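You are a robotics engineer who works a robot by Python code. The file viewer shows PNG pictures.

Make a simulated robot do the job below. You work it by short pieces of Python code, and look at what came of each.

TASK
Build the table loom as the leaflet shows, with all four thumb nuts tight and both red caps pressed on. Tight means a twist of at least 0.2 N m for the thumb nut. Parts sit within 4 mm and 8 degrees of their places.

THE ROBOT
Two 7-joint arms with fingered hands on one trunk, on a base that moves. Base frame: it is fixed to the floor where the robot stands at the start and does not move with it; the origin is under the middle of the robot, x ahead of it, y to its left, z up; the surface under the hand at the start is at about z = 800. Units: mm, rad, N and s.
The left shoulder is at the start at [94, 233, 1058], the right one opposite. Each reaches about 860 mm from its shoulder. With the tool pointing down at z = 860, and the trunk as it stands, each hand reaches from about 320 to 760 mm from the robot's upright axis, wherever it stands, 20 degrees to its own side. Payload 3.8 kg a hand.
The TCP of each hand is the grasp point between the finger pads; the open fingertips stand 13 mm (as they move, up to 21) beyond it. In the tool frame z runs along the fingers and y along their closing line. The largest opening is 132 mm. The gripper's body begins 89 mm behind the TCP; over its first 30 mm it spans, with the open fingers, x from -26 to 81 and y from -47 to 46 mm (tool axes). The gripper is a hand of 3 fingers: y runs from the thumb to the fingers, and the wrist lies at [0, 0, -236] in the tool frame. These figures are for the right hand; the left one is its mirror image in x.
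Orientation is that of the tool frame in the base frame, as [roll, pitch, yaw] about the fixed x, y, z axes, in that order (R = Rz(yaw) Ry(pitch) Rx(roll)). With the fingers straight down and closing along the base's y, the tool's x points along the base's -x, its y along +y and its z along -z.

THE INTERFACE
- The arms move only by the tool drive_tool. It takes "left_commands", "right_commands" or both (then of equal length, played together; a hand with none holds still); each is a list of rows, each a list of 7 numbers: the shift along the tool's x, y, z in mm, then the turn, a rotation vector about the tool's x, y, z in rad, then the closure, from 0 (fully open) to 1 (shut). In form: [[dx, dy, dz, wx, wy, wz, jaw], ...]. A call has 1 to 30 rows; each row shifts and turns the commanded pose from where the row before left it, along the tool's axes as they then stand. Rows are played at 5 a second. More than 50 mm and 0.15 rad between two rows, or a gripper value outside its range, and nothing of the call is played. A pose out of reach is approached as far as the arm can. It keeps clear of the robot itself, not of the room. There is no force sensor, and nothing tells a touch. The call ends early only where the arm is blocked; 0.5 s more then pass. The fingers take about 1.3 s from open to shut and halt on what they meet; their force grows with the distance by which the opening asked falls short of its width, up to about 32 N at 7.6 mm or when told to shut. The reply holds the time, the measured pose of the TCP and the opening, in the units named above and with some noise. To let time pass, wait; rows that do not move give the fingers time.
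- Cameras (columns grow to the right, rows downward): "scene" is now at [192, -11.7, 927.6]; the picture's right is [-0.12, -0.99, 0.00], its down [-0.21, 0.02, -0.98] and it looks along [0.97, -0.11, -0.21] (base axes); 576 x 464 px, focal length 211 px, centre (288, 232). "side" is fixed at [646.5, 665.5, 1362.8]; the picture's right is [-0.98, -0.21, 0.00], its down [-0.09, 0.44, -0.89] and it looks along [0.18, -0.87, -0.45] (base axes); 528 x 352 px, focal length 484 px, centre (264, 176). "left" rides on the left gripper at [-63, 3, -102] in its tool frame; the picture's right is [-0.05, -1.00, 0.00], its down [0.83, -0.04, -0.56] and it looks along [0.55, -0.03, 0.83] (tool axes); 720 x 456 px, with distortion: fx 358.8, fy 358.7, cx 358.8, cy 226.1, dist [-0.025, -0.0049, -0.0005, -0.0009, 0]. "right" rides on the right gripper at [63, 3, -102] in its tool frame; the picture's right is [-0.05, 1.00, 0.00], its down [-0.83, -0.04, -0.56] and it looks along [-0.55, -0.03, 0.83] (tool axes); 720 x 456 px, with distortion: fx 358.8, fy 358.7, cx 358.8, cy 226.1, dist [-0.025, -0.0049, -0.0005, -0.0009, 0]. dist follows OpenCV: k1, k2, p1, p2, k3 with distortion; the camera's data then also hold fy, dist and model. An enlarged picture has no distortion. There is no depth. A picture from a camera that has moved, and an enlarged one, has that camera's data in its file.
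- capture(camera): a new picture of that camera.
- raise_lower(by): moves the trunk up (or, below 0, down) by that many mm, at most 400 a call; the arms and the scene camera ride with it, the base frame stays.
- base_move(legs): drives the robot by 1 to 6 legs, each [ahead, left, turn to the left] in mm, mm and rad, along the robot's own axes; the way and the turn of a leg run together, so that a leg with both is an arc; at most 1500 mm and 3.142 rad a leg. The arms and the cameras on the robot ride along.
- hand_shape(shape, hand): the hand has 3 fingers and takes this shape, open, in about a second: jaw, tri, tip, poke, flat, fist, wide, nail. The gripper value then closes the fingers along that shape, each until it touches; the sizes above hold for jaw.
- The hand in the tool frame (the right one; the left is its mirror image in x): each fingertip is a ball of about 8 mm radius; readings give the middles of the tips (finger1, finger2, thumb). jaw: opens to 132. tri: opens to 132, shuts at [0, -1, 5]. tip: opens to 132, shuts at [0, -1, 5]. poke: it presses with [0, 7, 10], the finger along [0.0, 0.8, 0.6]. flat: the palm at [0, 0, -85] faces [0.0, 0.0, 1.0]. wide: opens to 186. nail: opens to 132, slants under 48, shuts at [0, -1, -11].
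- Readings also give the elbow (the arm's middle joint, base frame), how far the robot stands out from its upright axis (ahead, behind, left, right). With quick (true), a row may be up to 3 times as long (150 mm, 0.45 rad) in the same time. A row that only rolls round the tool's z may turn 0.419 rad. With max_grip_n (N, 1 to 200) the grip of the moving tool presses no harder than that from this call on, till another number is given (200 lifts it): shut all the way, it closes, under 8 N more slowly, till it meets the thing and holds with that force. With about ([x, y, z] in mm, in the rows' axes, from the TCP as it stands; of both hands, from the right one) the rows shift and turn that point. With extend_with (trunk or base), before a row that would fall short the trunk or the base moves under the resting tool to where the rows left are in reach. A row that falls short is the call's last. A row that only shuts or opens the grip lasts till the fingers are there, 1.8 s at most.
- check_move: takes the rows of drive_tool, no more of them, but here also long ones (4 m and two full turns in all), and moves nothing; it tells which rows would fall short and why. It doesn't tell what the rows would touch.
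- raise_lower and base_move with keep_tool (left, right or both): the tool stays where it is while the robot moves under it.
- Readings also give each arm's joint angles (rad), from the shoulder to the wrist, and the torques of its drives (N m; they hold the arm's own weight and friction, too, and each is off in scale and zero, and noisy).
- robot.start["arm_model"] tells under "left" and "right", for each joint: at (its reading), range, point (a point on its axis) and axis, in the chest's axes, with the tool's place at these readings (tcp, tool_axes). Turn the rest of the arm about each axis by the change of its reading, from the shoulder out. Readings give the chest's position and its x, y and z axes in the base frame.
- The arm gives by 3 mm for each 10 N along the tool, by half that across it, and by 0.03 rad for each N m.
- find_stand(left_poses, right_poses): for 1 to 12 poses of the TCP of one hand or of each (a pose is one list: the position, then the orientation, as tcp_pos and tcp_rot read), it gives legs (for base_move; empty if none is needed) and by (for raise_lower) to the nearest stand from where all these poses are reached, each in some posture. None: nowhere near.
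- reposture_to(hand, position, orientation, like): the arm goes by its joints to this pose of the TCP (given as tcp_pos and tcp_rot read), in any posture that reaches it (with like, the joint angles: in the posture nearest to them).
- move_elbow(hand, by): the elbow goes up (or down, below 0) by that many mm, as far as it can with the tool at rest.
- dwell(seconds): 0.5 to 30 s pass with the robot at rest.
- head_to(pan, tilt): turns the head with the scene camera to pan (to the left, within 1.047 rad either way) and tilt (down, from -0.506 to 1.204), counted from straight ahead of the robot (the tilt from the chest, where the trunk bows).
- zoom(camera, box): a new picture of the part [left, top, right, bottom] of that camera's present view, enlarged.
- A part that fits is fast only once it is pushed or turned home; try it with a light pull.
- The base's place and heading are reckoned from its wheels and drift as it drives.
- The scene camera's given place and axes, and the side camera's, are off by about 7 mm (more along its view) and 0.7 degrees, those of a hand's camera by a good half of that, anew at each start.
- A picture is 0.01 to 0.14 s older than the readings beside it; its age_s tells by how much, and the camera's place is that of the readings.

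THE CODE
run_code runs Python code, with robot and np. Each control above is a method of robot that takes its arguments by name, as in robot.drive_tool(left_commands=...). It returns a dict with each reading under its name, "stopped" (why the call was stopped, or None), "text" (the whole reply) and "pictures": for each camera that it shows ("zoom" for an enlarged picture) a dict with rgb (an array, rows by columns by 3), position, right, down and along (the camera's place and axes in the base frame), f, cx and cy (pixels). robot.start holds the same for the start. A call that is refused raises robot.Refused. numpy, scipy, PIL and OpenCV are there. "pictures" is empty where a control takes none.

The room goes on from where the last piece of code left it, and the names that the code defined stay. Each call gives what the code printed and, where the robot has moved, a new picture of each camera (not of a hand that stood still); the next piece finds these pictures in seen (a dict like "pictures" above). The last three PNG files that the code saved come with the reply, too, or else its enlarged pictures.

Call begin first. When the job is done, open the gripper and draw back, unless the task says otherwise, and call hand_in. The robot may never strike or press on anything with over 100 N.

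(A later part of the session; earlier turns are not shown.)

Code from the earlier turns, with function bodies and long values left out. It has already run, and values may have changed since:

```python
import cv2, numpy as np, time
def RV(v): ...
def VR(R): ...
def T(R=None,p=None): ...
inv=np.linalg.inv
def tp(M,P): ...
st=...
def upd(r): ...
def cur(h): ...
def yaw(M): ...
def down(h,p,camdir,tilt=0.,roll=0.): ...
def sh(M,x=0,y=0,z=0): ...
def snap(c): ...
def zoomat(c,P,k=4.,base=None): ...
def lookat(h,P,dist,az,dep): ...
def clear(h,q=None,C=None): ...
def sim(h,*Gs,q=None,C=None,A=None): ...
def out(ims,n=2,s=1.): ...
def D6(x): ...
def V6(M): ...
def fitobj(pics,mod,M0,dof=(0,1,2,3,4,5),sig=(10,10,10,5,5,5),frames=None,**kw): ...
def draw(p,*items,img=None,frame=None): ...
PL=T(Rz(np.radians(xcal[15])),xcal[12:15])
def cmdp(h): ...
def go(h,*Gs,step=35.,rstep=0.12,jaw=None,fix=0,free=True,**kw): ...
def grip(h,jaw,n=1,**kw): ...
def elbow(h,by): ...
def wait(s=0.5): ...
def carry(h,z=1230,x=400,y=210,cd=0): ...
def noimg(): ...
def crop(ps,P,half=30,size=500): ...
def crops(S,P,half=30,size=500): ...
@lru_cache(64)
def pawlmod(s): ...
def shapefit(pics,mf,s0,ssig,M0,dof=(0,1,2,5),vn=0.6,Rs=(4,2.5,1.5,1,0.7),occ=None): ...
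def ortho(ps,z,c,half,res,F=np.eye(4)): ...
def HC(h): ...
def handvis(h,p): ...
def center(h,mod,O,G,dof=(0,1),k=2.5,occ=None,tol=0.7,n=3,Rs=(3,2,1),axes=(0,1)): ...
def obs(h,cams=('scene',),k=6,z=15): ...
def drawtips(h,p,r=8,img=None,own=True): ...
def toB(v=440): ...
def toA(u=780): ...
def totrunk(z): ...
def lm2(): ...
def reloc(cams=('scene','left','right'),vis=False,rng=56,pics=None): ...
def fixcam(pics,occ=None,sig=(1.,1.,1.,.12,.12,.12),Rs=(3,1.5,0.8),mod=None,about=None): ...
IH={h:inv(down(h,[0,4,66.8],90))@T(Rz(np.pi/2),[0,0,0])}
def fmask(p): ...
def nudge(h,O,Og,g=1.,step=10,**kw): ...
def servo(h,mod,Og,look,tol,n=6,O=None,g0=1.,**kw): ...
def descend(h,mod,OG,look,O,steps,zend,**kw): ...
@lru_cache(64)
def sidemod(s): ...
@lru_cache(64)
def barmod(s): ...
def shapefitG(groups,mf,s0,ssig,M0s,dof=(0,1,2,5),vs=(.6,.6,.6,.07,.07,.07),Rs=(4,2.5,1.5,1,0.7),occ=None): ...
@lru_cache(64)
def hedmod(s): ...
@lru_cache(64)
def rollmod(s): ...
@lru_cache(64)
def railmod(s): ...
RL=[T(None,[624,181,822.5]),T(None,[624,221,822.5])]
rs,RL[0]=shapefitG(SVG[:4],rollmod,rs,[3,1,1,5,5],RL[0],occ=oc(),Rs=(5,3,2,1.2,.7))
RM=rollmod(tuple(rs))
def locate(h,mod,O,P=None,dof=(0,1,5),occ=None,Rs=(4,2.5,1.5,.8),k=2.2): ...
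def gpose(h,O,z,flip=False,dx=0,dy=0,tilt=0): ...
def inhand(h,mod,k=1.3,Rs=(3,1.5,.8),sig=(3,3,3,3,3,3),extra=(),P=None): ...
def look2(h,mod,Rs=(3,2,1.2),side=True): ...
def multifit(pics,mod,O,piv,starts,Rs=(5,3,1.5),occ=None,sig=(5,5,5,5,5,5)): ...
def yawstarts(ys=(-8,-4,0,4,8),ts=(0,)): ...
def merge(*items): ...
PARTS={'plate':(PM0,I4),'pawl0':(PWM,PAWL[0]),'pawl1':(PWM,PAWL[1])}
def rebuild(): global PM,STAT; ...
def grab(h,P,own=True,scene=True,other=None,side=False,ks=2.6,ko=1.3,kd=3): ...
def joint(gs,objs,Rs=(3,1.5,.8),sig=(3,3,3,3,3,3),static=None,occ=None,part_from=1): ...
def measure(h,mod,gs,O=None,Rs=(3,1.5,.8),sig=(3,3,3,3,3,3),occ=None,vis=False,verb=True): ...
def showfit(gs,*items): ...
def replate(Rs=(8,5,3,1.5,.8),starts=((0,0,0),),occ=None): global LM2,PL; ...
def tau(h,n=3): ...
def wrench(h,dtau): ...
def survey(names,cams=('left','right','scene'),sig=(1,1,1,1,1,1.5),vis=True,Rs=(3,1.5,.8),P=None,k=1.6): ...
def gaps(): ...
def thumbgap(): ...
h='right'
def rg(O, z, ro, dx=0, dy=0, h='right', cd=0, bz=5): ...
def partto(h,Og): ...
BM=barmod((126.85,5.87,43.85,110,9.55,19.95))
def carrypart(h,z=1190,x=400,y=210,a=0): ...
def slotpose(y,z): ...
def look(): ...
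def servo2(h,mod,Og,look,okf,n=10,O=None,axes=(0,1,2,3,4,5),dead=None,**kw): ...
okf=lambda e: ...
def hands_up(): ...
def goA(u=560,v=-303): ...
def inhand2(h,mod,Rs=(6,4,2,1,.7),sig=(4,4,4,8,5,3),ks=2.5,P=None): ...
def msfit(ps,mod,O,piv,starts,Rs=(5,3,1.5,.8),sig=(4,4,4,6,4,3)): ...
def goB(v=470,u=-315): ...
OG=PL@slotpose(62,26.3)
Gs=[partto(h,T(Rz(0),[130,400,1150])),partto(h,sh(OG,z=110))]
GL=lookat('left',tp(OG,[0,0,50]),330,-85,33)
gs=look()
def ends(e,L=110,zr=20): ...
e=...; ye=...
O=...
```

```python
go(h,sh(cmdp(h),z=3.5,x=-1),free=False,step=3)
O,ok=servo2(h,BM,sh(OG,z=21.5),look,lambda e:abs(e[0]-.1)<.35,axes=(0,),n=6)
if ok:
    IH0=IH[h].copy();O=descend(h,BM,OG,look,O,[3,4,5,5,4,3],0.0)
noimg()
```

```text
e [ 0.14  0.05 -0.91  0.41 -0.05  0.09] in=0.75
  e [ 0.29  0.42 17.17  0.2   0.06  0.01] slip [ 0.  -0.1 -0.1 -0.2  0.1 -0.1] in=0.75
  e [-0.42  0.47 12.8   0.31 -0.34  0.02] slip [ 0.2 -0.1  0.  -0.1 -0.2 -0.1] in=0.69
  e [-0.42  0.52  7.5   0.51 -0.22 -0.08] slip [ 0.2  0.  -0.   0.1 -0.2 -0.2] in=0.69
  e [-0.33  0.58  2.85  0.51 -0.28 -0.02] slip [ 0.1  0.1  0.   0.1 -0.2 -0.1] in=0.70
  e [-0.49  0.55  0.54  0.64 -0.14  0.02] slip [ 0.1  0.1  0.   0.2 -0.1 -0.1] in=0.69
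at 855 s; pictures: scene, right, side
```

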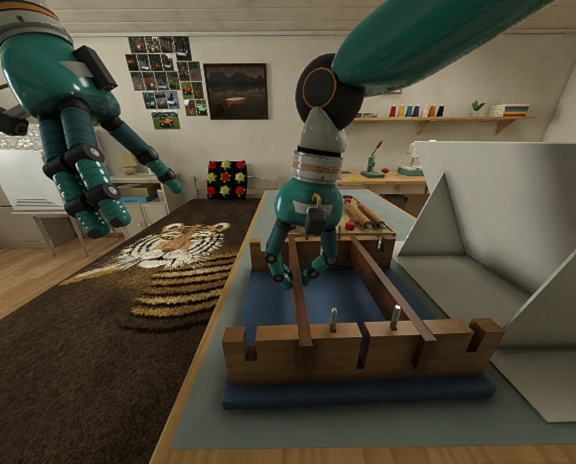

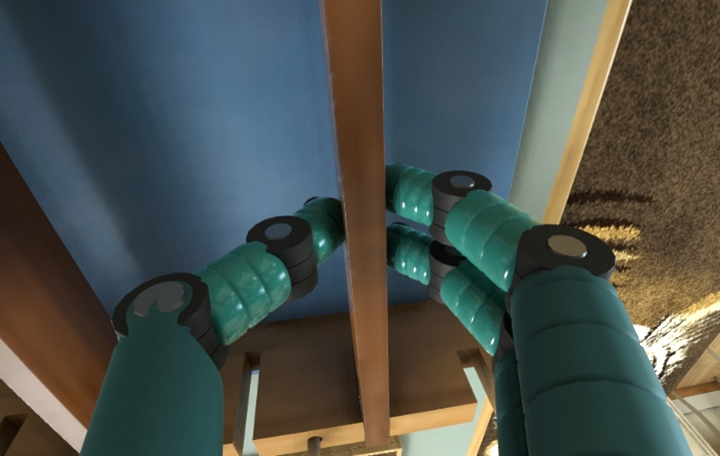

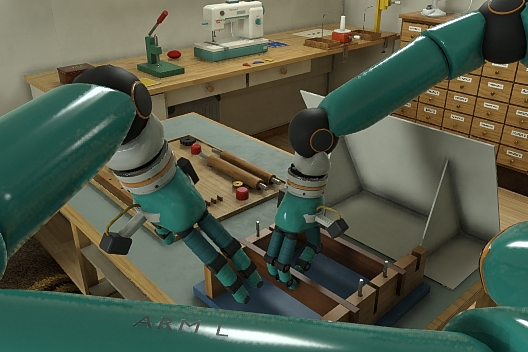

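```python
O=descend(h,BM,OG,look,O,[2.2],-1.7)
grip(h,0.86);grip(h,0.75)
go(h,sh(cmdp(h),z=60),free=False,step=15);wait()
gs=grab(h,tp(OG,[0,0,20]),other='left',ks=1.8)
O=joint(gs,[(BM,OG)])[0];print(V6(inv(OG)@O).round(2),st.q,st.qs);showfit(gs,(BM,O))
PARTS['bar2']=(BM,inv(PL)@O);rebuild()
print(rs,RM.cyls,RL[0].round(1),RL[1].round(1))
noimg()
```

```text
e [ 0.06  0.34  0.25 -0.14 -0.03 -0.03] slip [ 0.  -0.2  0.5 -0.6  0.  -0.1] in=0.66
  stalled
[-0.04  0.35  0.3  -0.14 -0.01 -0.05] (263, 0.11361075432677913, 0.714828897338403) (2634, 0.1640179278599835, 0.6795747911921033)
[ 99.453  14.046   5.957 148.405 123.994] [(array([-99.453,   0.   ,   0.   ]), array([99.453,  0.   ,  0.   ]), np.float64(14.045934545127123), 24), (array([99.453,  0.   ,  0.   ]), array([148.405,   0.   ,   0.   ]), np.float64(5.957473338984954), 10), (array([-123.994,    0.   ,    0.   ]), array([-99.453,   0.   ,   0.   ]), np.float64(5.957473338984954), 5)] [[  1.    0.    0.  623.5]
 [ -0.    1.    0.  179.3]
 [  0.    0.    1.  822.8]
 [  0.    0.    0.    1. ]] [[  1.    0.    0.  623.5]
 [ -0.    1.    0.  221.3]
 [  0.    0.    1.  822.5]
 [  0.    0.    0.    1. ]]
at 859 s; pictures: scene, right, side, o0112.png
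```

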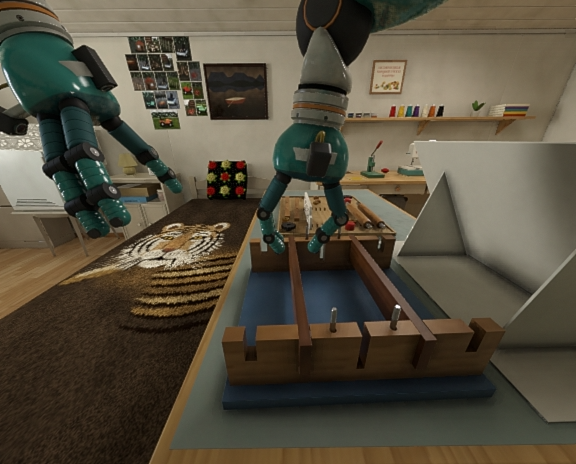

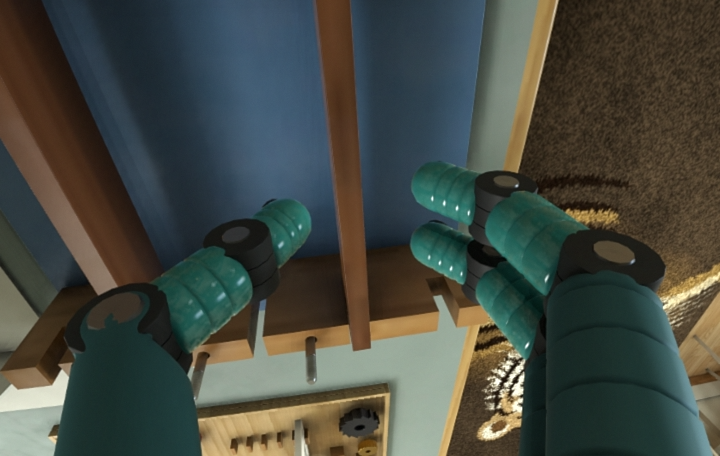

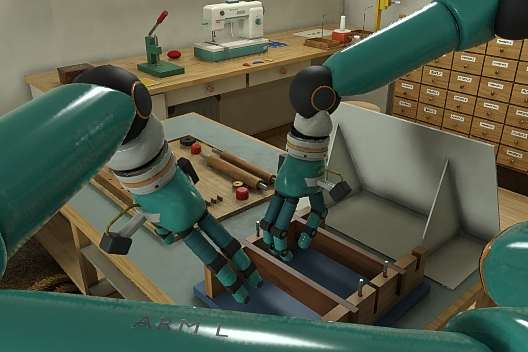

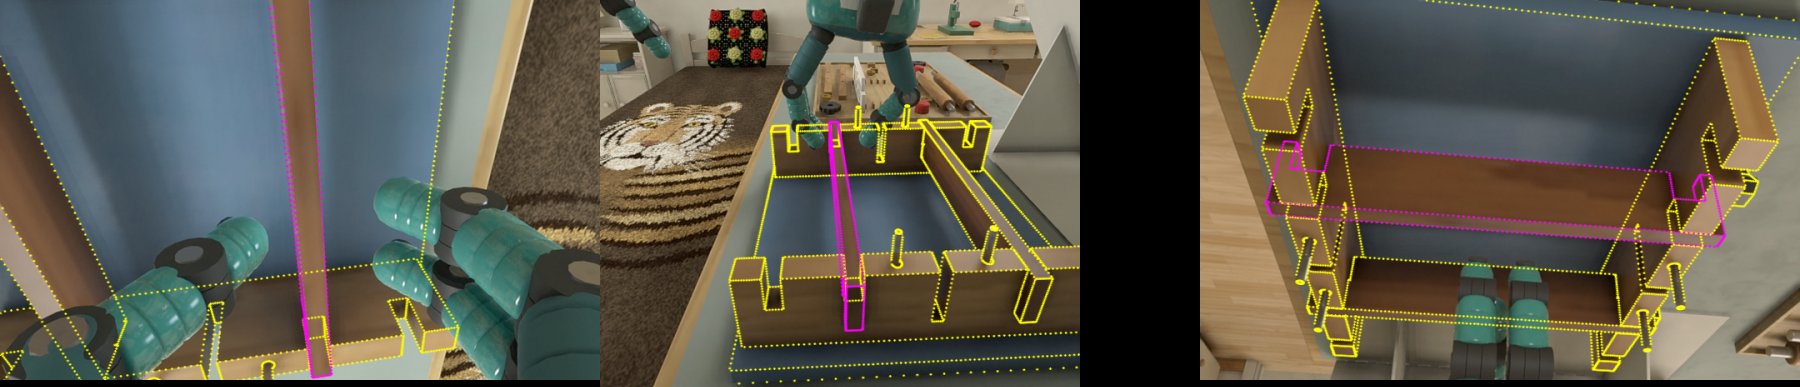

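```python
goA(560)
Gs=[down(h,[720,200,1100],45),rg(RL[1],130,-16,dx=8,dy=10),rg(RL[1],55,-16,dx=8)]
print(sim(h,*Gs,rg(RL[1],0,-16,dx=8)))
go(h,*Gs,jaw=0.72);wait()
oc=[(RM,RL[0])]
O,ps=locate(h,RM,RL[1],P=tp(RL[1],[40,0,0]),occ=oc,k=1.3,dof=(0,1,2,5))
O1=fitobj(ps,RM,O@inv(RL[1])@RL[0],dof=(0,1,2,5),occ=[(RM,O)],verb=False);print(V6(inv(O)@O1).round(2),st.q)
out([draw(ps[0],(RM,O),(RM,O1)),zoomat('scene',tp(O,[0,0,0]),4).rgb],2);print(st.r['right_fingertips']);noimg()
```

```text
reloc dx 13.4 dy -14.4 da -1.35 n=569 med=0.97 in=0.19 peak 1.87
robot [ 553. -416.] 91.8 chest z 1181.1 out [450.0, 280.0, 501.0, 499.0] t 889.5
left [ 331.   -24.5 1230.7] x [-0.031  1.     0.004] z [-0.004  0.004 -1.   ] w 131.8 q [ 2.1   1.24 -1.28  1.7   2.11 -1.88 -0.56] elb [ 115. -199. 1361.]
right [ 750.7  -10.7 1231.5] x [ 0.037 -0.999 -0.006] z [-0.001  0.006 -1.   ] w 35.3 q [ 2.38  1.25 -1.69  1.69  2.22 -1.72 -0.68] elb [ 968. -206. 1403.]
reloc dx 0.8 dy 1.4 da 0.01 n=494 med=1.04 in=0.19 peak 1.28
robot [ 557. -310.] 89.9 chest z 1180.9 out [450.0, 280.0, 501.0, 499.0] t 891.3
left [ 350.5   91.7 1231.5] x [0.003 1.    0.005] z [-0.003  0.005 -1.   ] w 131.8 q [ 2.1   1.24 -1.28  1.69  2.11 -1.88 -0.56] elb [ 129.  -81. 1358.]
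right [ 770.6   91.3 1232.3] x [ 0.004 -1.    -0.005] z [-0.001  0.005 -1.   ] w 35.3 q [ 2.39  1.25 -1.69  1.69  2.23 -1.73 -0.68] elb [ 983. -108. 1405.]
[(np.float64(0.1), 215, array([ 2.19,  0.94, -1.88,  1.44,  2.16, -1.41, -0.01])), (np.float64(0.1), 109, array([ 1.89,  0.39, -1.98,  0.71,  2.39, -1.54,  0.54])), (np.float64(0.0), 123, array([ 1.79,  0.36, -2.  ,  0.75,  2.36, -1.41,  0.55])), (np.float64(0.0), 143, array([ 1.68,  0.27, -2.02,  0.62,  2.34, -1.38,  0.5 ]))]
locate [-0.48  0.41 -1.11  0.    0.   -0.11] n=105 med=0.06 in=0.92
[ -0.65 -41.7    0.71   0.     0.    -0.09] (102, 0.029122913525403627, 0.9019607843137255)
[[11.9, 26.6, 4.7], [-11.6, 27.1, 5.5], [0.1, -28.8, 3.7]]
at 896 s; pictures: scene, right, left, side, o0114.png
```

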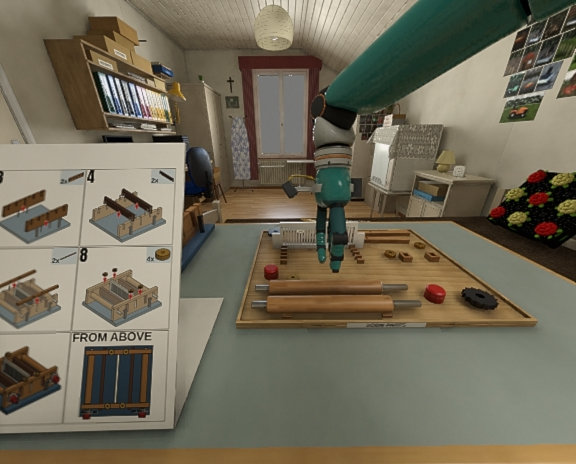

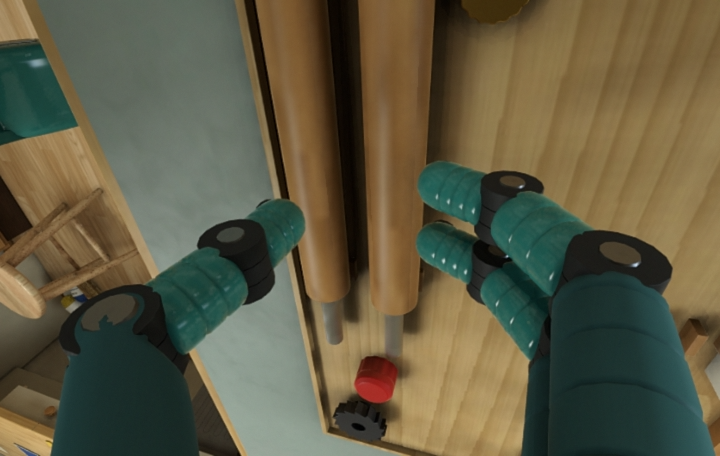

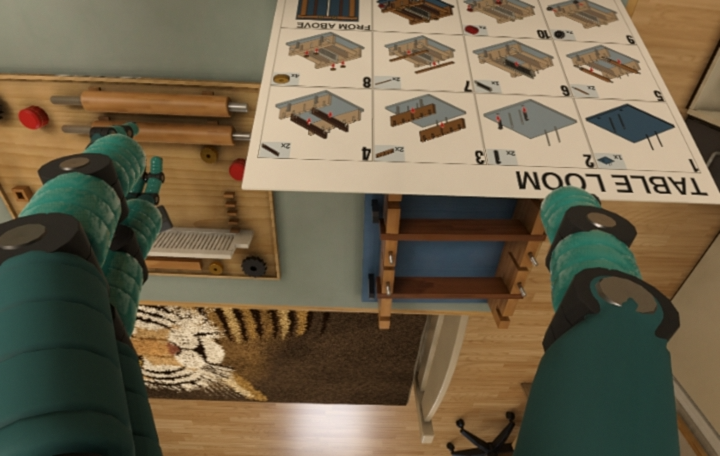

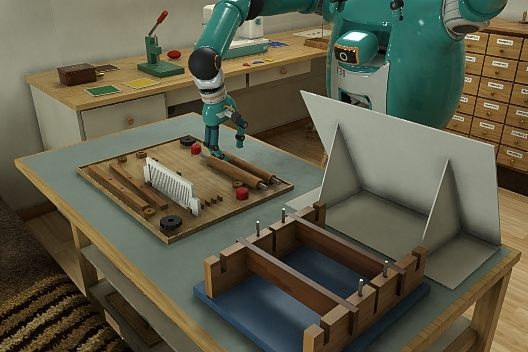

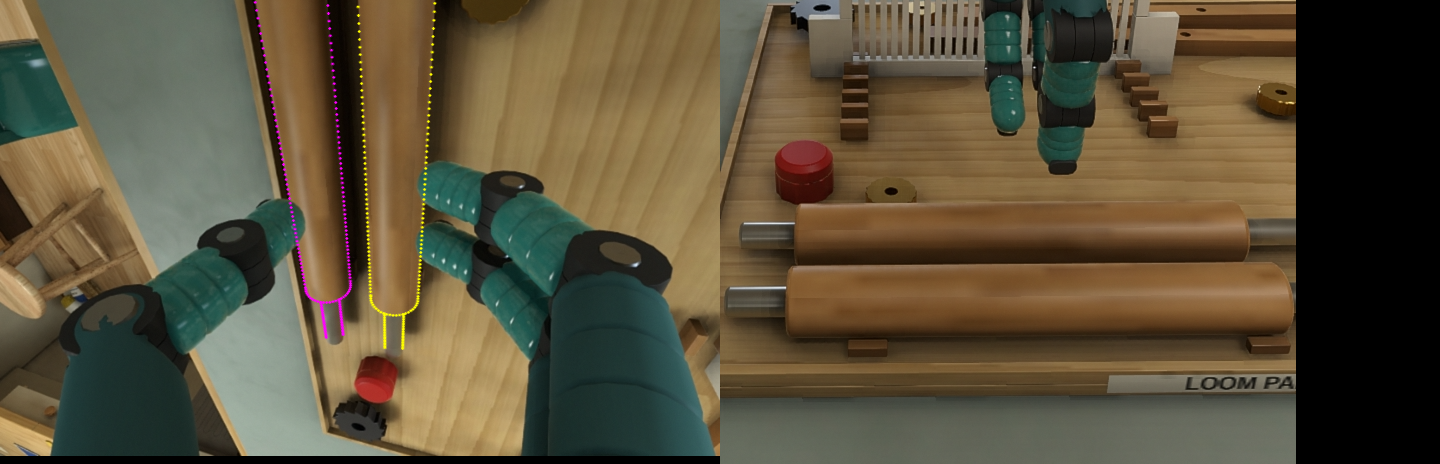

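```python
RL[1]=O;RL[0]=O1;oc=[(RM,RL[0])]
grip(h,0.772);wait();ft=np.mean([np.array(wait() and st.r['right_fingertips'] or st.r['right_fingertips']) for _ in range(2)],0) if False else np.array(st.r['right_fingertips']);print(ft)
def tipat(O,p,ro,tip,h='right',cd=0):
    G=down(h,tp(O,p),np.degrees(yaw(O))+cd,0,ro);return G@T(np.eye(3),-np.array(tip,float))
G0=tipat(RL[1],[8,-21,8.5],-14.5,[0,ft[2,1],3.8])
print('finger',tp(inv(RL[1])@G0,ft[:2].mean(0)).round(1))
G=sh(G0,z=28);go(h,G)
im=center(h,RM,RL[1],G,dof=(0,1,2,5),k=1.2,occ=oc,tol=0.6,axes=(1,))
for dz in (14,):
    go(h,sh(cmdp(h),z=-dz),free=False,step=6);G=sh(G,z=-dz)
    im=center(h,RM,RL[1],G,dof=(0,1,2,5),k=1.2,occ=oc,tol=0.6,axes=(1,2),n=3)
go(h,sh(cmdp(h),z=-13),free=False,step=5);wait()
O,ps=locate(h,RM,RL[1],P=tp(RL[1],[40,0,0]),occ=oc,k=1.3,dof=(0,1,2,5))
O1=fitobj(ps,RM,O@inv(RL[1])@RL[0],dof=(0,1,2,5),occ=[(RM,O)],verb=False);print(V6(inv(O)@O1).round(2),st.q)
print(tp(inv(O)@handvis(h,ps[0]),np.array(st.r['right_fingertips'])).round(1))
out([draw(ps[0],(RM,O),(RM,O1)),zoomat('scene',tp(O,[0,0,0]),6).rgb,zoomat('side',tp(O,[0,0,0]),6).rgb],3);noimg()
```

```text
[[ 12.2  23.3   5.5]
 [-11.9  23.    5.5]
 [  0.2 -23.8   3.2]]
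finger [ 7.8 24.  -4.9]
  off [ 0.96 -0.39 -0.56] n=54 med=0.03 in=0.96
  off [-0.17  0.22  0.63] n=54 med=0.04 in=0.96
  off [-0.07  0.16 -0.39] n=54 med=0.03 in=0.96
locate [-0.21  0.52  0.97  0.    0.    0.02] n=107 med=0.03 in=0.95
[ -3.64 -40.66   2.12   0.     0.    -0.02] (84, 0.04708937930232089, 0.8690476190476191)
[[ -3.1  25.   -4.3]
 [ 21.   24.7  -4.2]
 [  8.8 -20.    9.7]]
at 902 s; pictures: scene, right, side, o0116.png
```

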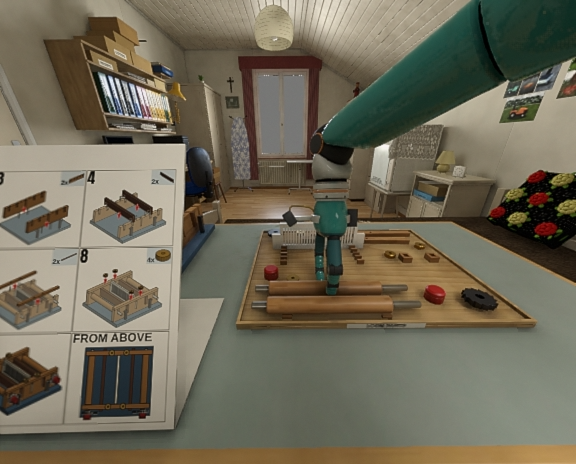

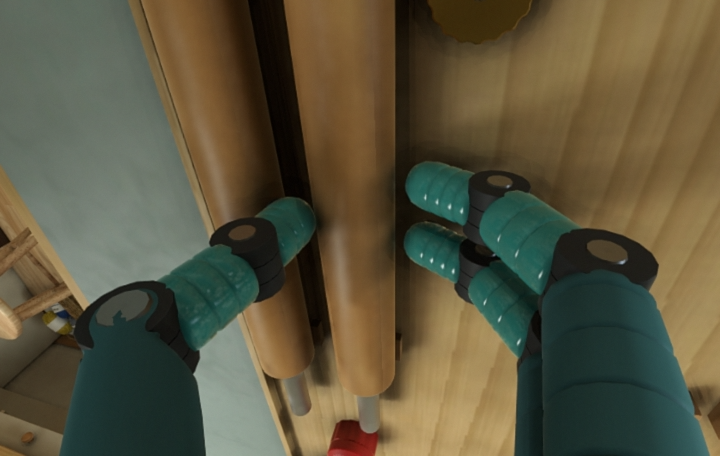

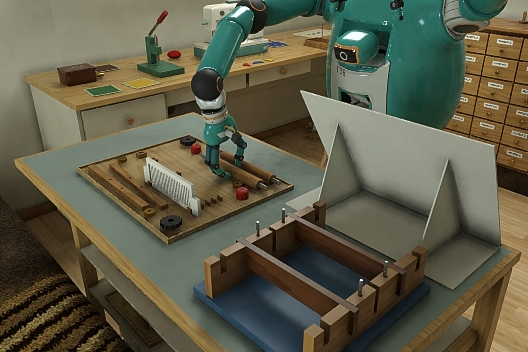

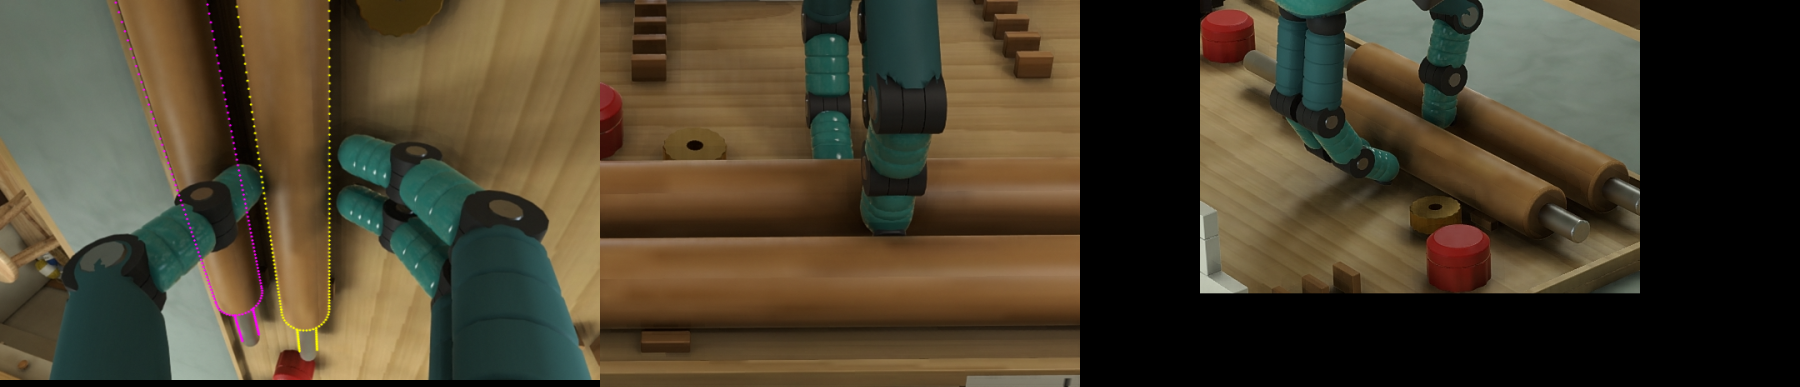

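```python
go(h,sh(cmdp(h),z=-1.3,y=-0.9),free=False)
grip(h,1.0,max_grip_n=15);wait();print(st.r['right_gripper_width'])
IH[h]=inv(cur(h))@O
rsig=(3,3,3,0.01,3,3)
im0=inhand(h,RM,sig=rsig);print(tp(inv(IH[h]),np.array(st.r['right_fingertips'])).round(1))
go(h,sh(cmdp(h),z=12),free=False,step=4);wait()
im1=inhand(h,RM,sig=rsig)
go(h,sh(cmdp(h),z=60),free=False,step=15);wait()
im2=inhand(h,RM,sig=rsig);print(tp(inv(IH[h]),np.array(st.r['right_fingertips'])).round(1),V6(cur(h)@IH[h]).round(1))
out([im0,im1,im2],3);noimg()
```

```text
23.2
inhand [ 0.    0.04 -0.36  0.   -0.18  0.01] n=31 med=0.01 in=1.00
[[ -4.1  19.5  -3.8]
 [ 20.1  18.3  -3.4]
 [  7.6 -17.8   7.7]]
inhand [ 0.01  0.18 -0.45  0.   -0.82  0.02] n=30 med=0.01 in=1.00
inhand [-0.01 -0.54 -1.91  0.    0.15  0.05] n=30 med=0.14 in=0.83
[[ -4.1  19.9  -1.4]
 [ 20.1  18.7  -1.3]
 [  8.4 -16.9   8.5]] [621.3 223.  890.7   0.1  -0.8  -0.2]
at 908 s; pictures: scene, right, side, o0118.png
```

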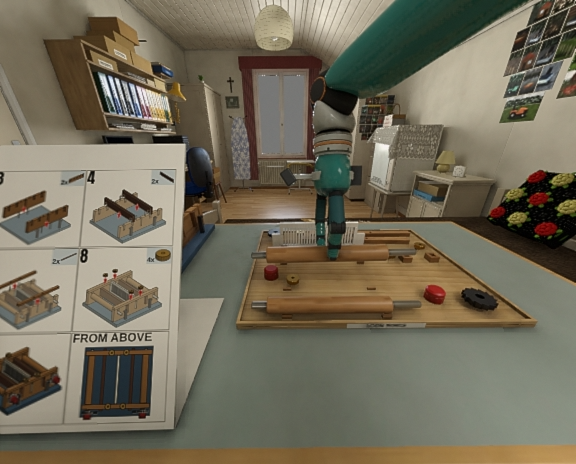

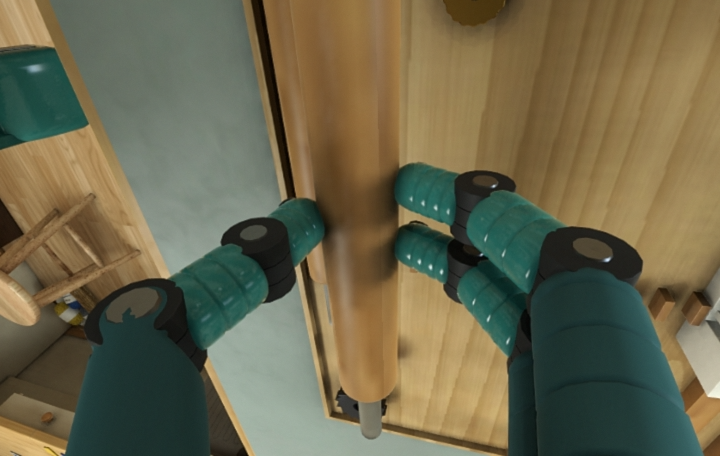

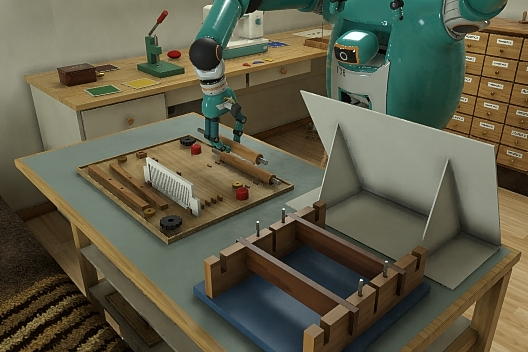

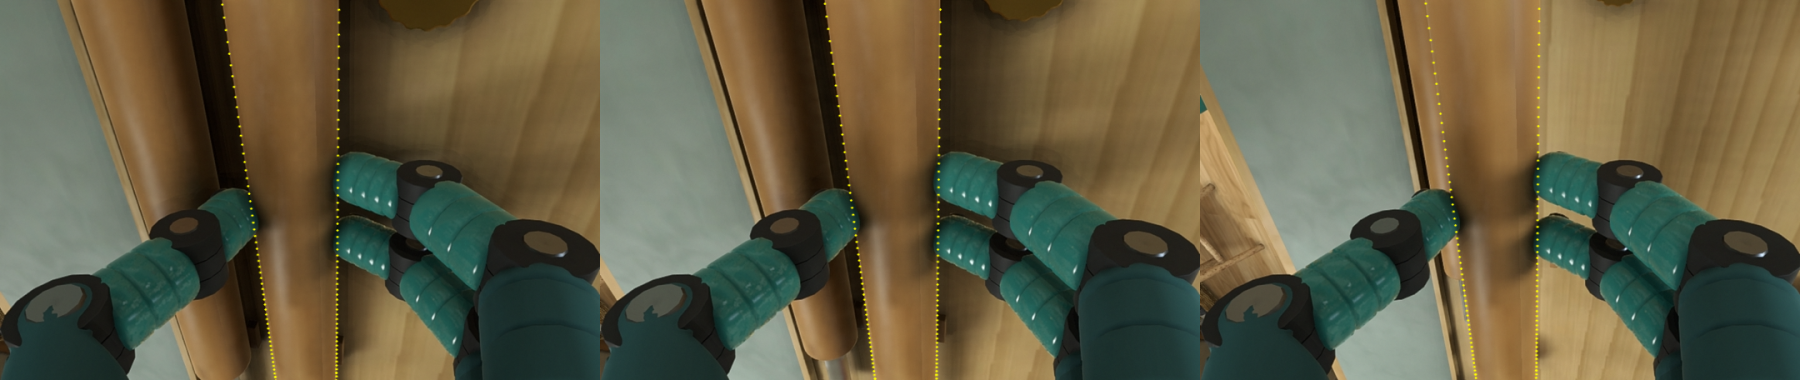

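```python
go(h,down(h,[630,262,885],0,0,-3));wait()
def inh(h,mod,sig=(3,3,3,3,3,3),Rs=(3,1.5,.8)):
    ps=[snap(h)];H=handvis(h,ps[0]);O=fitobj(ps,mod,H@IH[h],Rs=Rs,sig=sig,verb=False);IH[h]=inv(H)@O
    print('in hand',IH[h][:3,3].round(2),IH[h][:3,0].round(3),'w',st.r[h+'_gripper_width'],'n=%d med=%.2f in=%.2f'%st.q);return draw(ps[0],(mod,O))
a=inh(h,RM,rsig)
for i in range(3):
    upd(robot.dwell(seconds=5));b=inh(h,RM,rsig)
print(st.r['right_fingertips'])
out([a,b],2);noimg()
```

```text
in hand [ 5.41 -1.01  9.42] [-1.    -0.002 -0.028] w 23.2 n=52 med=0.07 in=0.81
in hand [ 4.29 -1.04  9.79] [-1.    -0.002 -0.024] w 22.4 n=52 med=0.10 in=0.81
in hand [ 3.82 -1.03  9.84] [-1.    -0.002 -0.022] w 22.4 n=53 med=0.09 in=0.81
in hand [ 3.41 -1.38 10.05] [-1.    -0.003 -0.021] w 22.6 n=52 med=0.09 in=0.83
[[12.2, 17.7, 4.5], [-11.9, 17.6, 4.9], [0.1, -20.7, 4.5]]
at 924 s; pictures: scene, right, side, o0120.png
```

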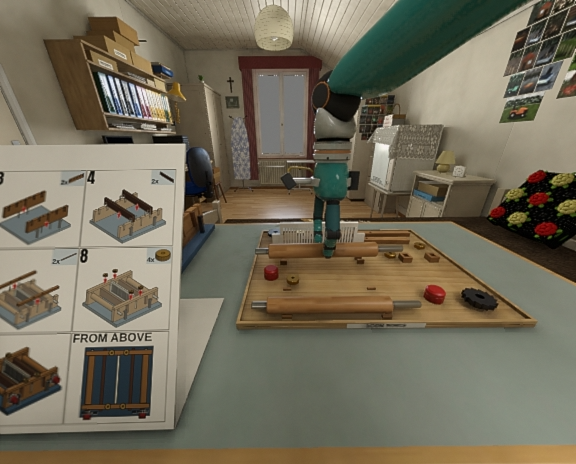

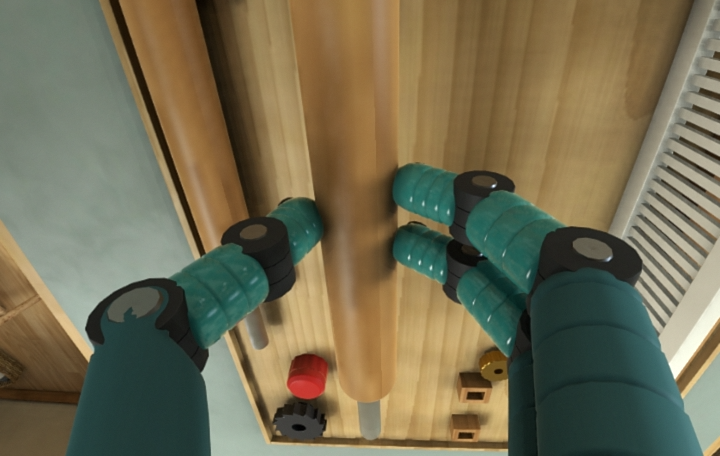

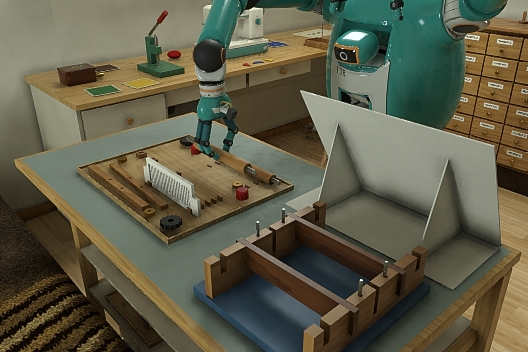

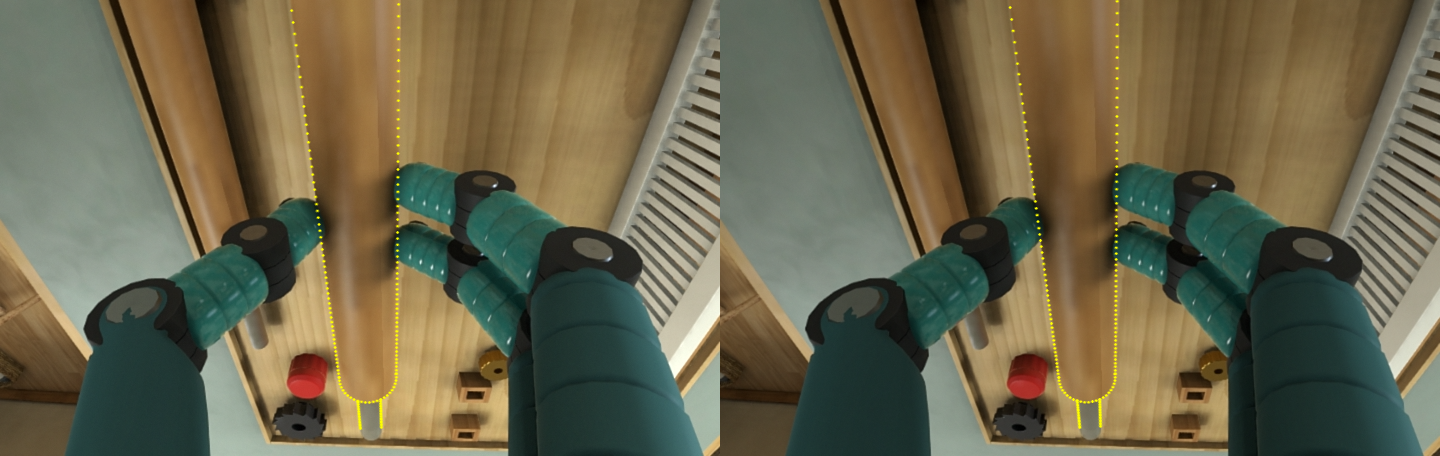

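```python
def rollerto(h,P,yw=0,ro=0,IHh=None):
    # hand pose putting the roller's centre at P, axis level along yaw yw, hand rolled by ro
    I=IH[h] if IHh is None else IHh
    G=down(h,[0,0,0],yw,0,ro);a=G[:3,:3]@I[:3,0];t=np.array([np.cos(np.radians(yw)),np.sin(np.radians(yw)),0]);t*=np.sign(t@a)
    R=RV(np.cross(a,t))@G[:3,:3];return T(R,np.array(P,float)-R@I[:3,3])
go(h,sh(cmdp(h),z=15),rollerto(h,[630,90,890]),rollerto(h,[630,90,826]));wait();a=inh(h,RM,rsig)
t0=tau(h)
for z_ in (820,817.5,816):
    go(h,rollerto(h,[630,90,z_]),free=False,step=4);wait();b=inh(h,RM,rsig);print(z_,(cur(h)@IH[h])[:3,3].round(1),np.round(wrench(h,tau(h)-t0),1))
out([a,b,zoomat('scene',[630,90,820],4).rgb],3);noimg()
```

```text
in hand [ 4.57 -0.92  8.55] [-1.    -0.003 -0.02 ] w 22.5 n=50 med=0.10 in=0.96
in hand [ 5.45 -0.9   8.4 ] [-1.    -0.003 -0.024] w 22.5 n=51 med=0.11 in=0.88
820 [627.6  90.  820.4] [ 0.1 -0.4  0.1  0.1  0.  -0. ]
in hand [ 5.87 -0.93  8.08] [-1.    -0.002 -0.023] w 22.5 n=51 med=0.10 in=0.88
817.5 [628.5  91.3 817.3] [ 0.4 -0.2  0.3  0.1  0.1 -0. ]
in hand [ 5.97 -0.95  7.86] [-1.    -0.002 -0.02 ] w 22.5 n=51 med=0.09 in=0.96
816 [631.   89.8 816.2] [ 0.7 -0.1  0.4  0.1  0.2 -0. ]
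at 935 s; pictures: scene, right, side, o0122.png
```

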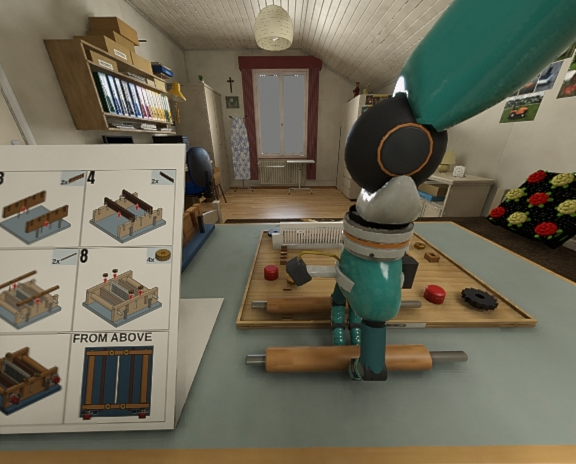

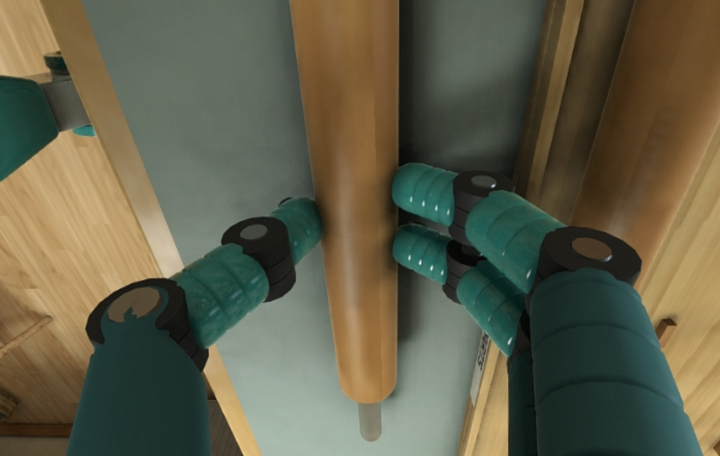

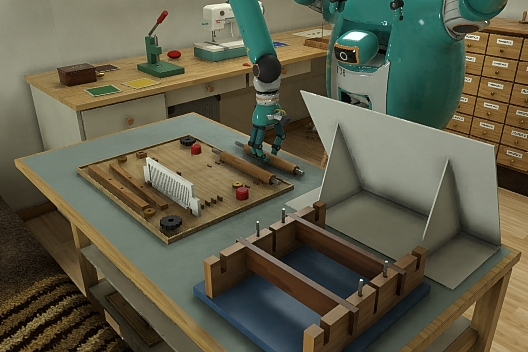

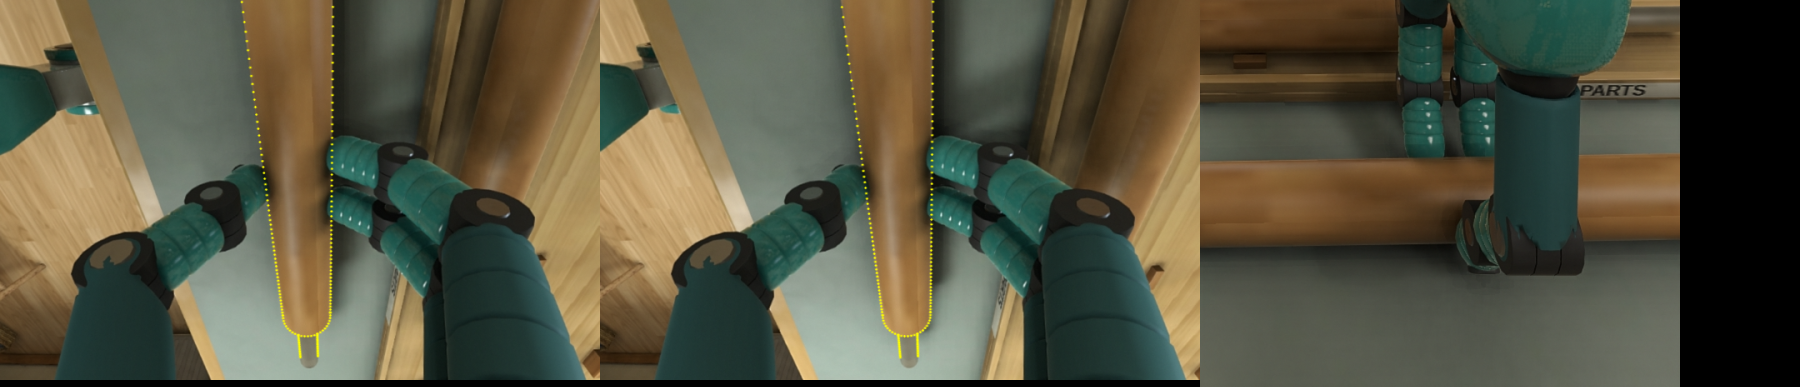

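```python
for i in range(4):
    go(h,sh(cmdp(h),z=-1.5),free=False,step=4);wait();w_=wrench(h,tau(h)-t0);print(cur(h)[:3,3].round(1),np.round(w_,1))
    if abs(w_[2])>2.5: break
b=inh(h,RM,rsig)
grip(h,0.77);wait()
zt=cur(h)[2,3]
go(h,sh(cmdp(h),z=-3),free=False);wait()
O=fitobj([snap(h)],RM,cur(h)@sh(IH[h],z=-3),sig=rsig,verb=False);print((inv(cur(h))@O)[:3,3].round(1),st.q)
grip(h,1.0,max_grip_n=15);wait();IH[h]=inv(cur(h))@O;a=inh(h,RM,rsig)
go(h,sh(cmdp(h),z=40),free=False,step=10);wait();b=inh(h,RM,rsig)
out([a,b],2);noimg()
```

```text
[637.3  91.9 823.6] [ 0.4  0.   2.1 -0.1  0.1 -0. ]
[637.2  92.2 823.4] [ 0.9 -1.   3.9 -0.1  0.1 -0. ]
in hand [ 6.32 -0.65  7.3 ] [-1.    -0.001 -0.011] w 22.9 n=51 med=0.06 in=0.94
[ 6.2 -0.7  2.8] (56, 0.04857599473957566, 0.9107142857142857)
in hand [6.62 0.43 2.44] [-1.    -0.002 -0.013] w 22.8 n=51 med=0.07 in=0.84
in hand [4.76 0.42 3.55] [-1.    -0.003 -0.025] w 22.7 n=53 med=0.05 in=0.98
at 944 s; pictures: scene, right, side, o0124.png
```

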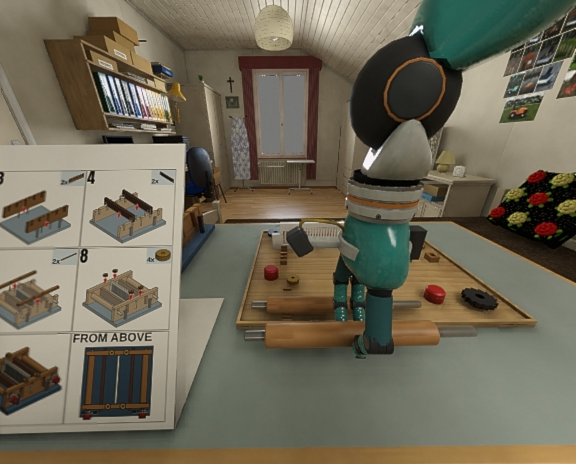

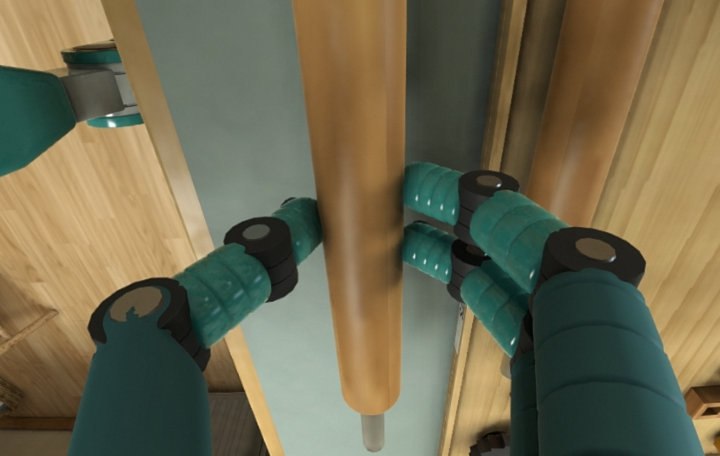

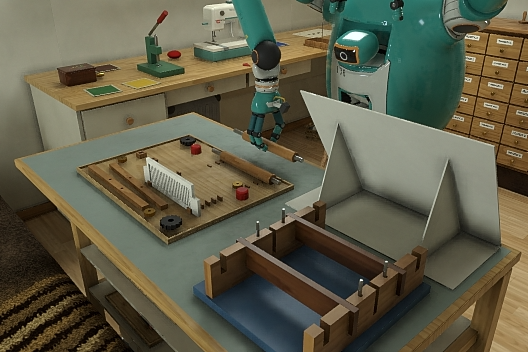

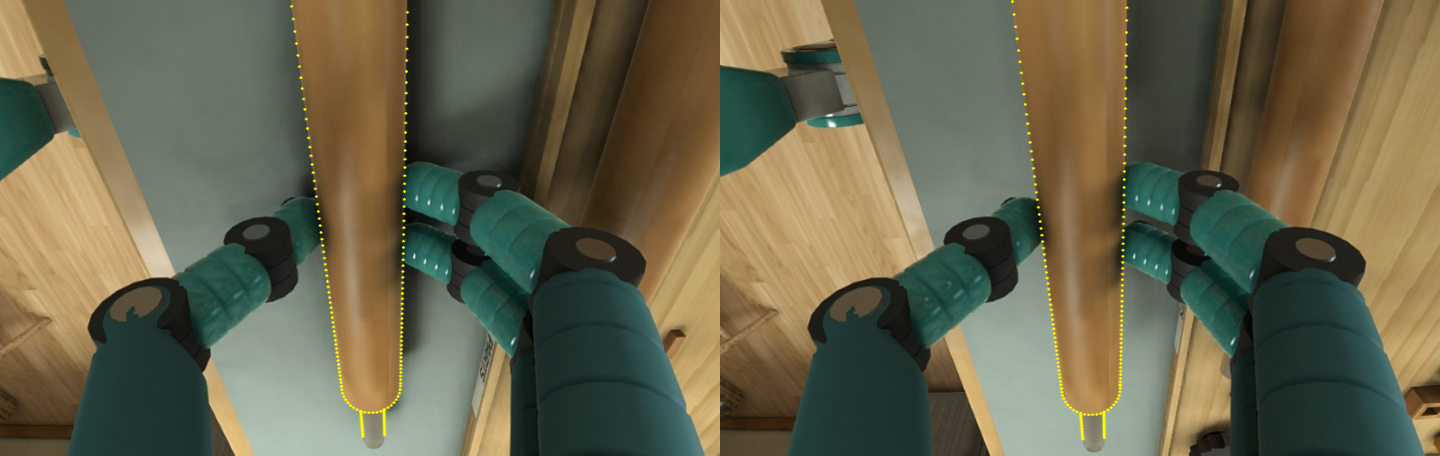

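```python
go(h,sh(cmdp(h),z=150),carry(h))
goB(470)
a=inh(h,RM,rsig)
OG=PL@slotpose(-118,46);ywL=np.degrees(yaw(OG))
for ro in (0,6,10):
    print(ro,sim(h,rollerto(h,[130,330,1150]),rollerto(h,OG[:3,3]+[0,0,110],ywL,ro),rollerto(h,OG[:3,3],ywL,ro)))
GL=lookat('left',tp(OG,[0,0,20]),330,-85,40);print(GL[:3,3].round(0),sim('left',sh(GL,z=120,y=40),GL));noimg()
```

```text
reloc dx -12.3 dy -7.8 da 0.46 n=729 med=1.06 in=0.21 peak 1.67
robot [-411.  476.] -0.7 chest z 1180.9 out [452.0, 280.0, 502.0, 496.0] t 971.4
left [ -10.1  680.9 1229.6] x [ 1.    -0.011  0.001] z [ 0.001  0.004 -1.   ] w 131.8 q [ 2.1   1.24 -1.28  1.69  2.11 -1.88 -0.56] elb [-174.  905. 1363.]
right [ -14.4  264.7 1231.1] x [-1.     0.014  0.004] z [-0.004 -0.001 -1.   ] w 22.6 q [ 2.37  1.24 -1.66  1.68  2.22 -1.74 -0.66] elb [-212.   48. 1399.]
reloc dx 0.6 dy -0.4 da -0.05 n=668 med=0.81 in=0.22 peak 1.24
robot [-317.  469.] 0.2 chest z 1181.6 out [450.0, 280.0, 501.0, 497.0] t 973.1
left [  79.2  678.5 1230.5] x [1.    0.002 0.003] z [ 0.003  0.001 -1.   ] w 131.8 q [ 2.1   1.24 -1.28  1.69  2.11 -1.88 -0.56] elb [ -88.  900. 1363.]
right [  80.7  262.9 1231.5] x [-1.     0.002  0.002] z [-0.002 -0.003 -1.   ] w 22.6 q [ 2.37  1.24 -1.66  1.68  2.22 -1.74 -0.66] elb [-113.   48. 1404.]
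in hand [ 4.24 -0.21  4.06] [-1.    -0.003 -0.021] w 22.6 n=53 med=0.17 in=0.62
0 [(np.float64(0.1), 109, array([ 2.23,  1.01, -1.7 ,  1.58,  2.17, -1.55, -0.63])), (np.float64(0.1), 43, array([ 1.93,  0.98, -1.82,  1.56,  1.96, -1.25, -0.76])), (np.float64(0.0), 29, array([ 1.76,  0.88, -1.88,  1.52,  1.84, -1.07, -0.73]))]
6 [(np.float64(0.1), 109, array([ 2.23,  1.01, -1.7 ,  1.58,  2.17, -1.55, -0.63])), (np.float64(0.1), 41, array([ 1.89,  1.03, -1.78,  1.57,  2.01, -1.21, -0.83])), (np.float64(0.0), 13, array([ 1.72,  0.94, -1.85,  1.52,  1.9 , -1.01, -0.82]))]
10 [(np.float64(0.1), 109, array([ 2.23,  1.01, -1.7 ,  1.58,  2.17, -1.55, -0.63])), (np.float64(0.1), 39, array([ 1.86,  1.07, -1.76,  1.57,  2.05, -1.18, -0.88])), (np.float64(0.0), 0, array([ 1.69,  0.97, -1.82,  1.52,  1.95, -0.98, -0.88]))]
[ 158.  447. 1017.] [(np.float64(0.0), 282, array([ 1.84,  0.79, -1.13,  1.49,  1.9 , -1.54, -1.91])), (np.float64(0.1), 239, array([ 1.69,  0.68, -1.24,  1.54,  1.73, -1.34, -1.85]))]
at 973 s; pictures: scene, right, left, side
```

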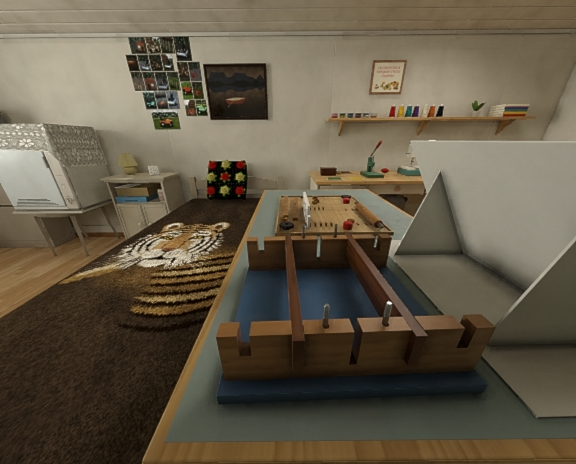

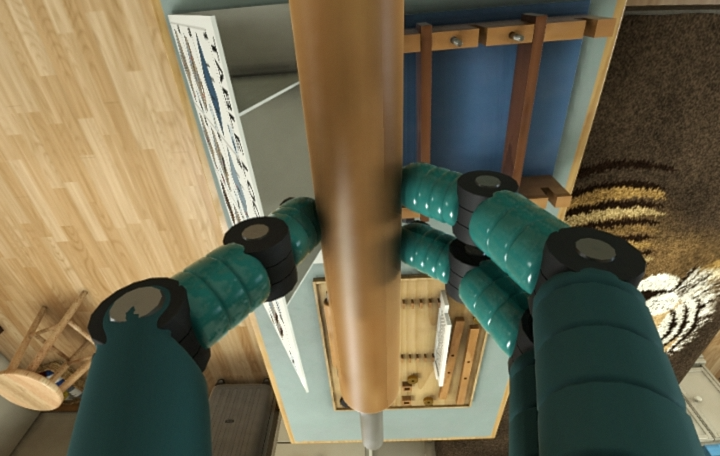

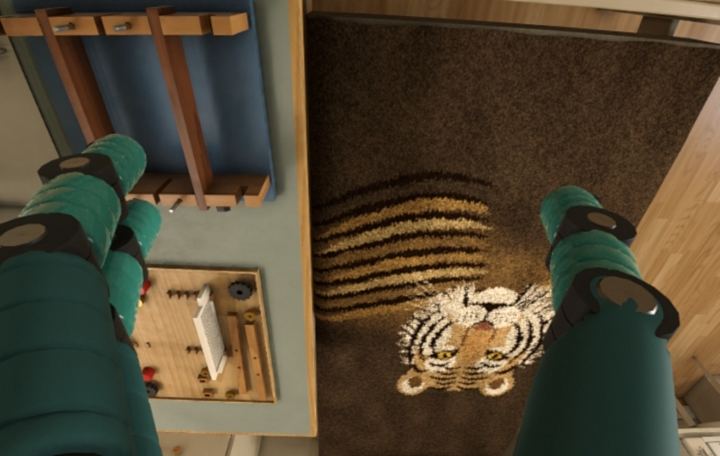

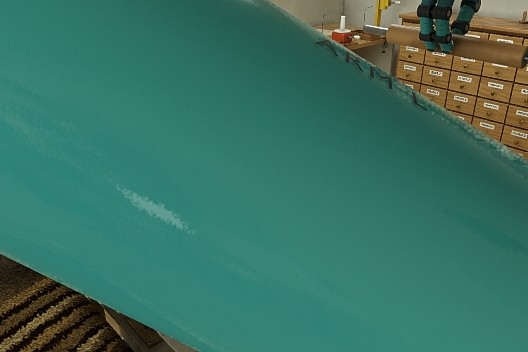

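```python
go(h,rollerto(h,[130,340,1150]),rollerto(h,OG[:3,3]+[0,25,140],ywL,0))
elbow(h,40)
print(sim(h,rollerto(h,OG[:3,3]+[0,0,60],ywL,2),rollerto(h,OG[:3,3],ywL,2)))
go('left',sh(GL,z=120,y=40),GL)
go(h,rollerto(h,OG[:3,3]+[0,0,60],ywL,2));wait();print(clear(h))
def unroll(h,ref):
    O=cur(h)@IH[h];e=VR((inv(ref)@O)[:3,:3]);IH[h]=IH[h]@T(RV([-e[0],0,0]),[0,0,0])
unroll(h,OG);unroll(h,OG)
def look(): return grab(h,tp(cur(h)@IH[h],[0,0,0]),other='left',ks=1.6,ko=1.1)
gs=look();O=measure(h,RM,gs,Rs=(8,5,3,1.5,.8),sig=rsig,vis=True);print(V6(inv(OG)@O).round(2));noimg()
```

```text
[(np.float64(0.0), 53, array([ 2.01,  0.89, -2.12,  1.56,  2.12, -0.98, -0.86])), (np.float64(0.1), 34, array([ 1.9 ,  0.83, -2.15,  1.52,  2.08, -0.88, -0.84]))]
50.05086615125214
(221, 0.18849286014611052, 0.6063348416289592) (2526, 0.17413864513763408, 0.672209026128266) 
 [[ 0.39 -0.8   0.05  0.04 -0.05  0.02]
 [ 0.39  0.47 -0.28  0.08 -0.01  0.06]
 [-1.64  1.54  1.33 -0.01  0.    0.04]] [0.155 0.102 0.089 0.01  0.056 0.064]
[-4.85 -3.94 62.18  0.   -1.01 -0.01]
at 982 s; pictures: scene, right, left, side, o0127.png
```

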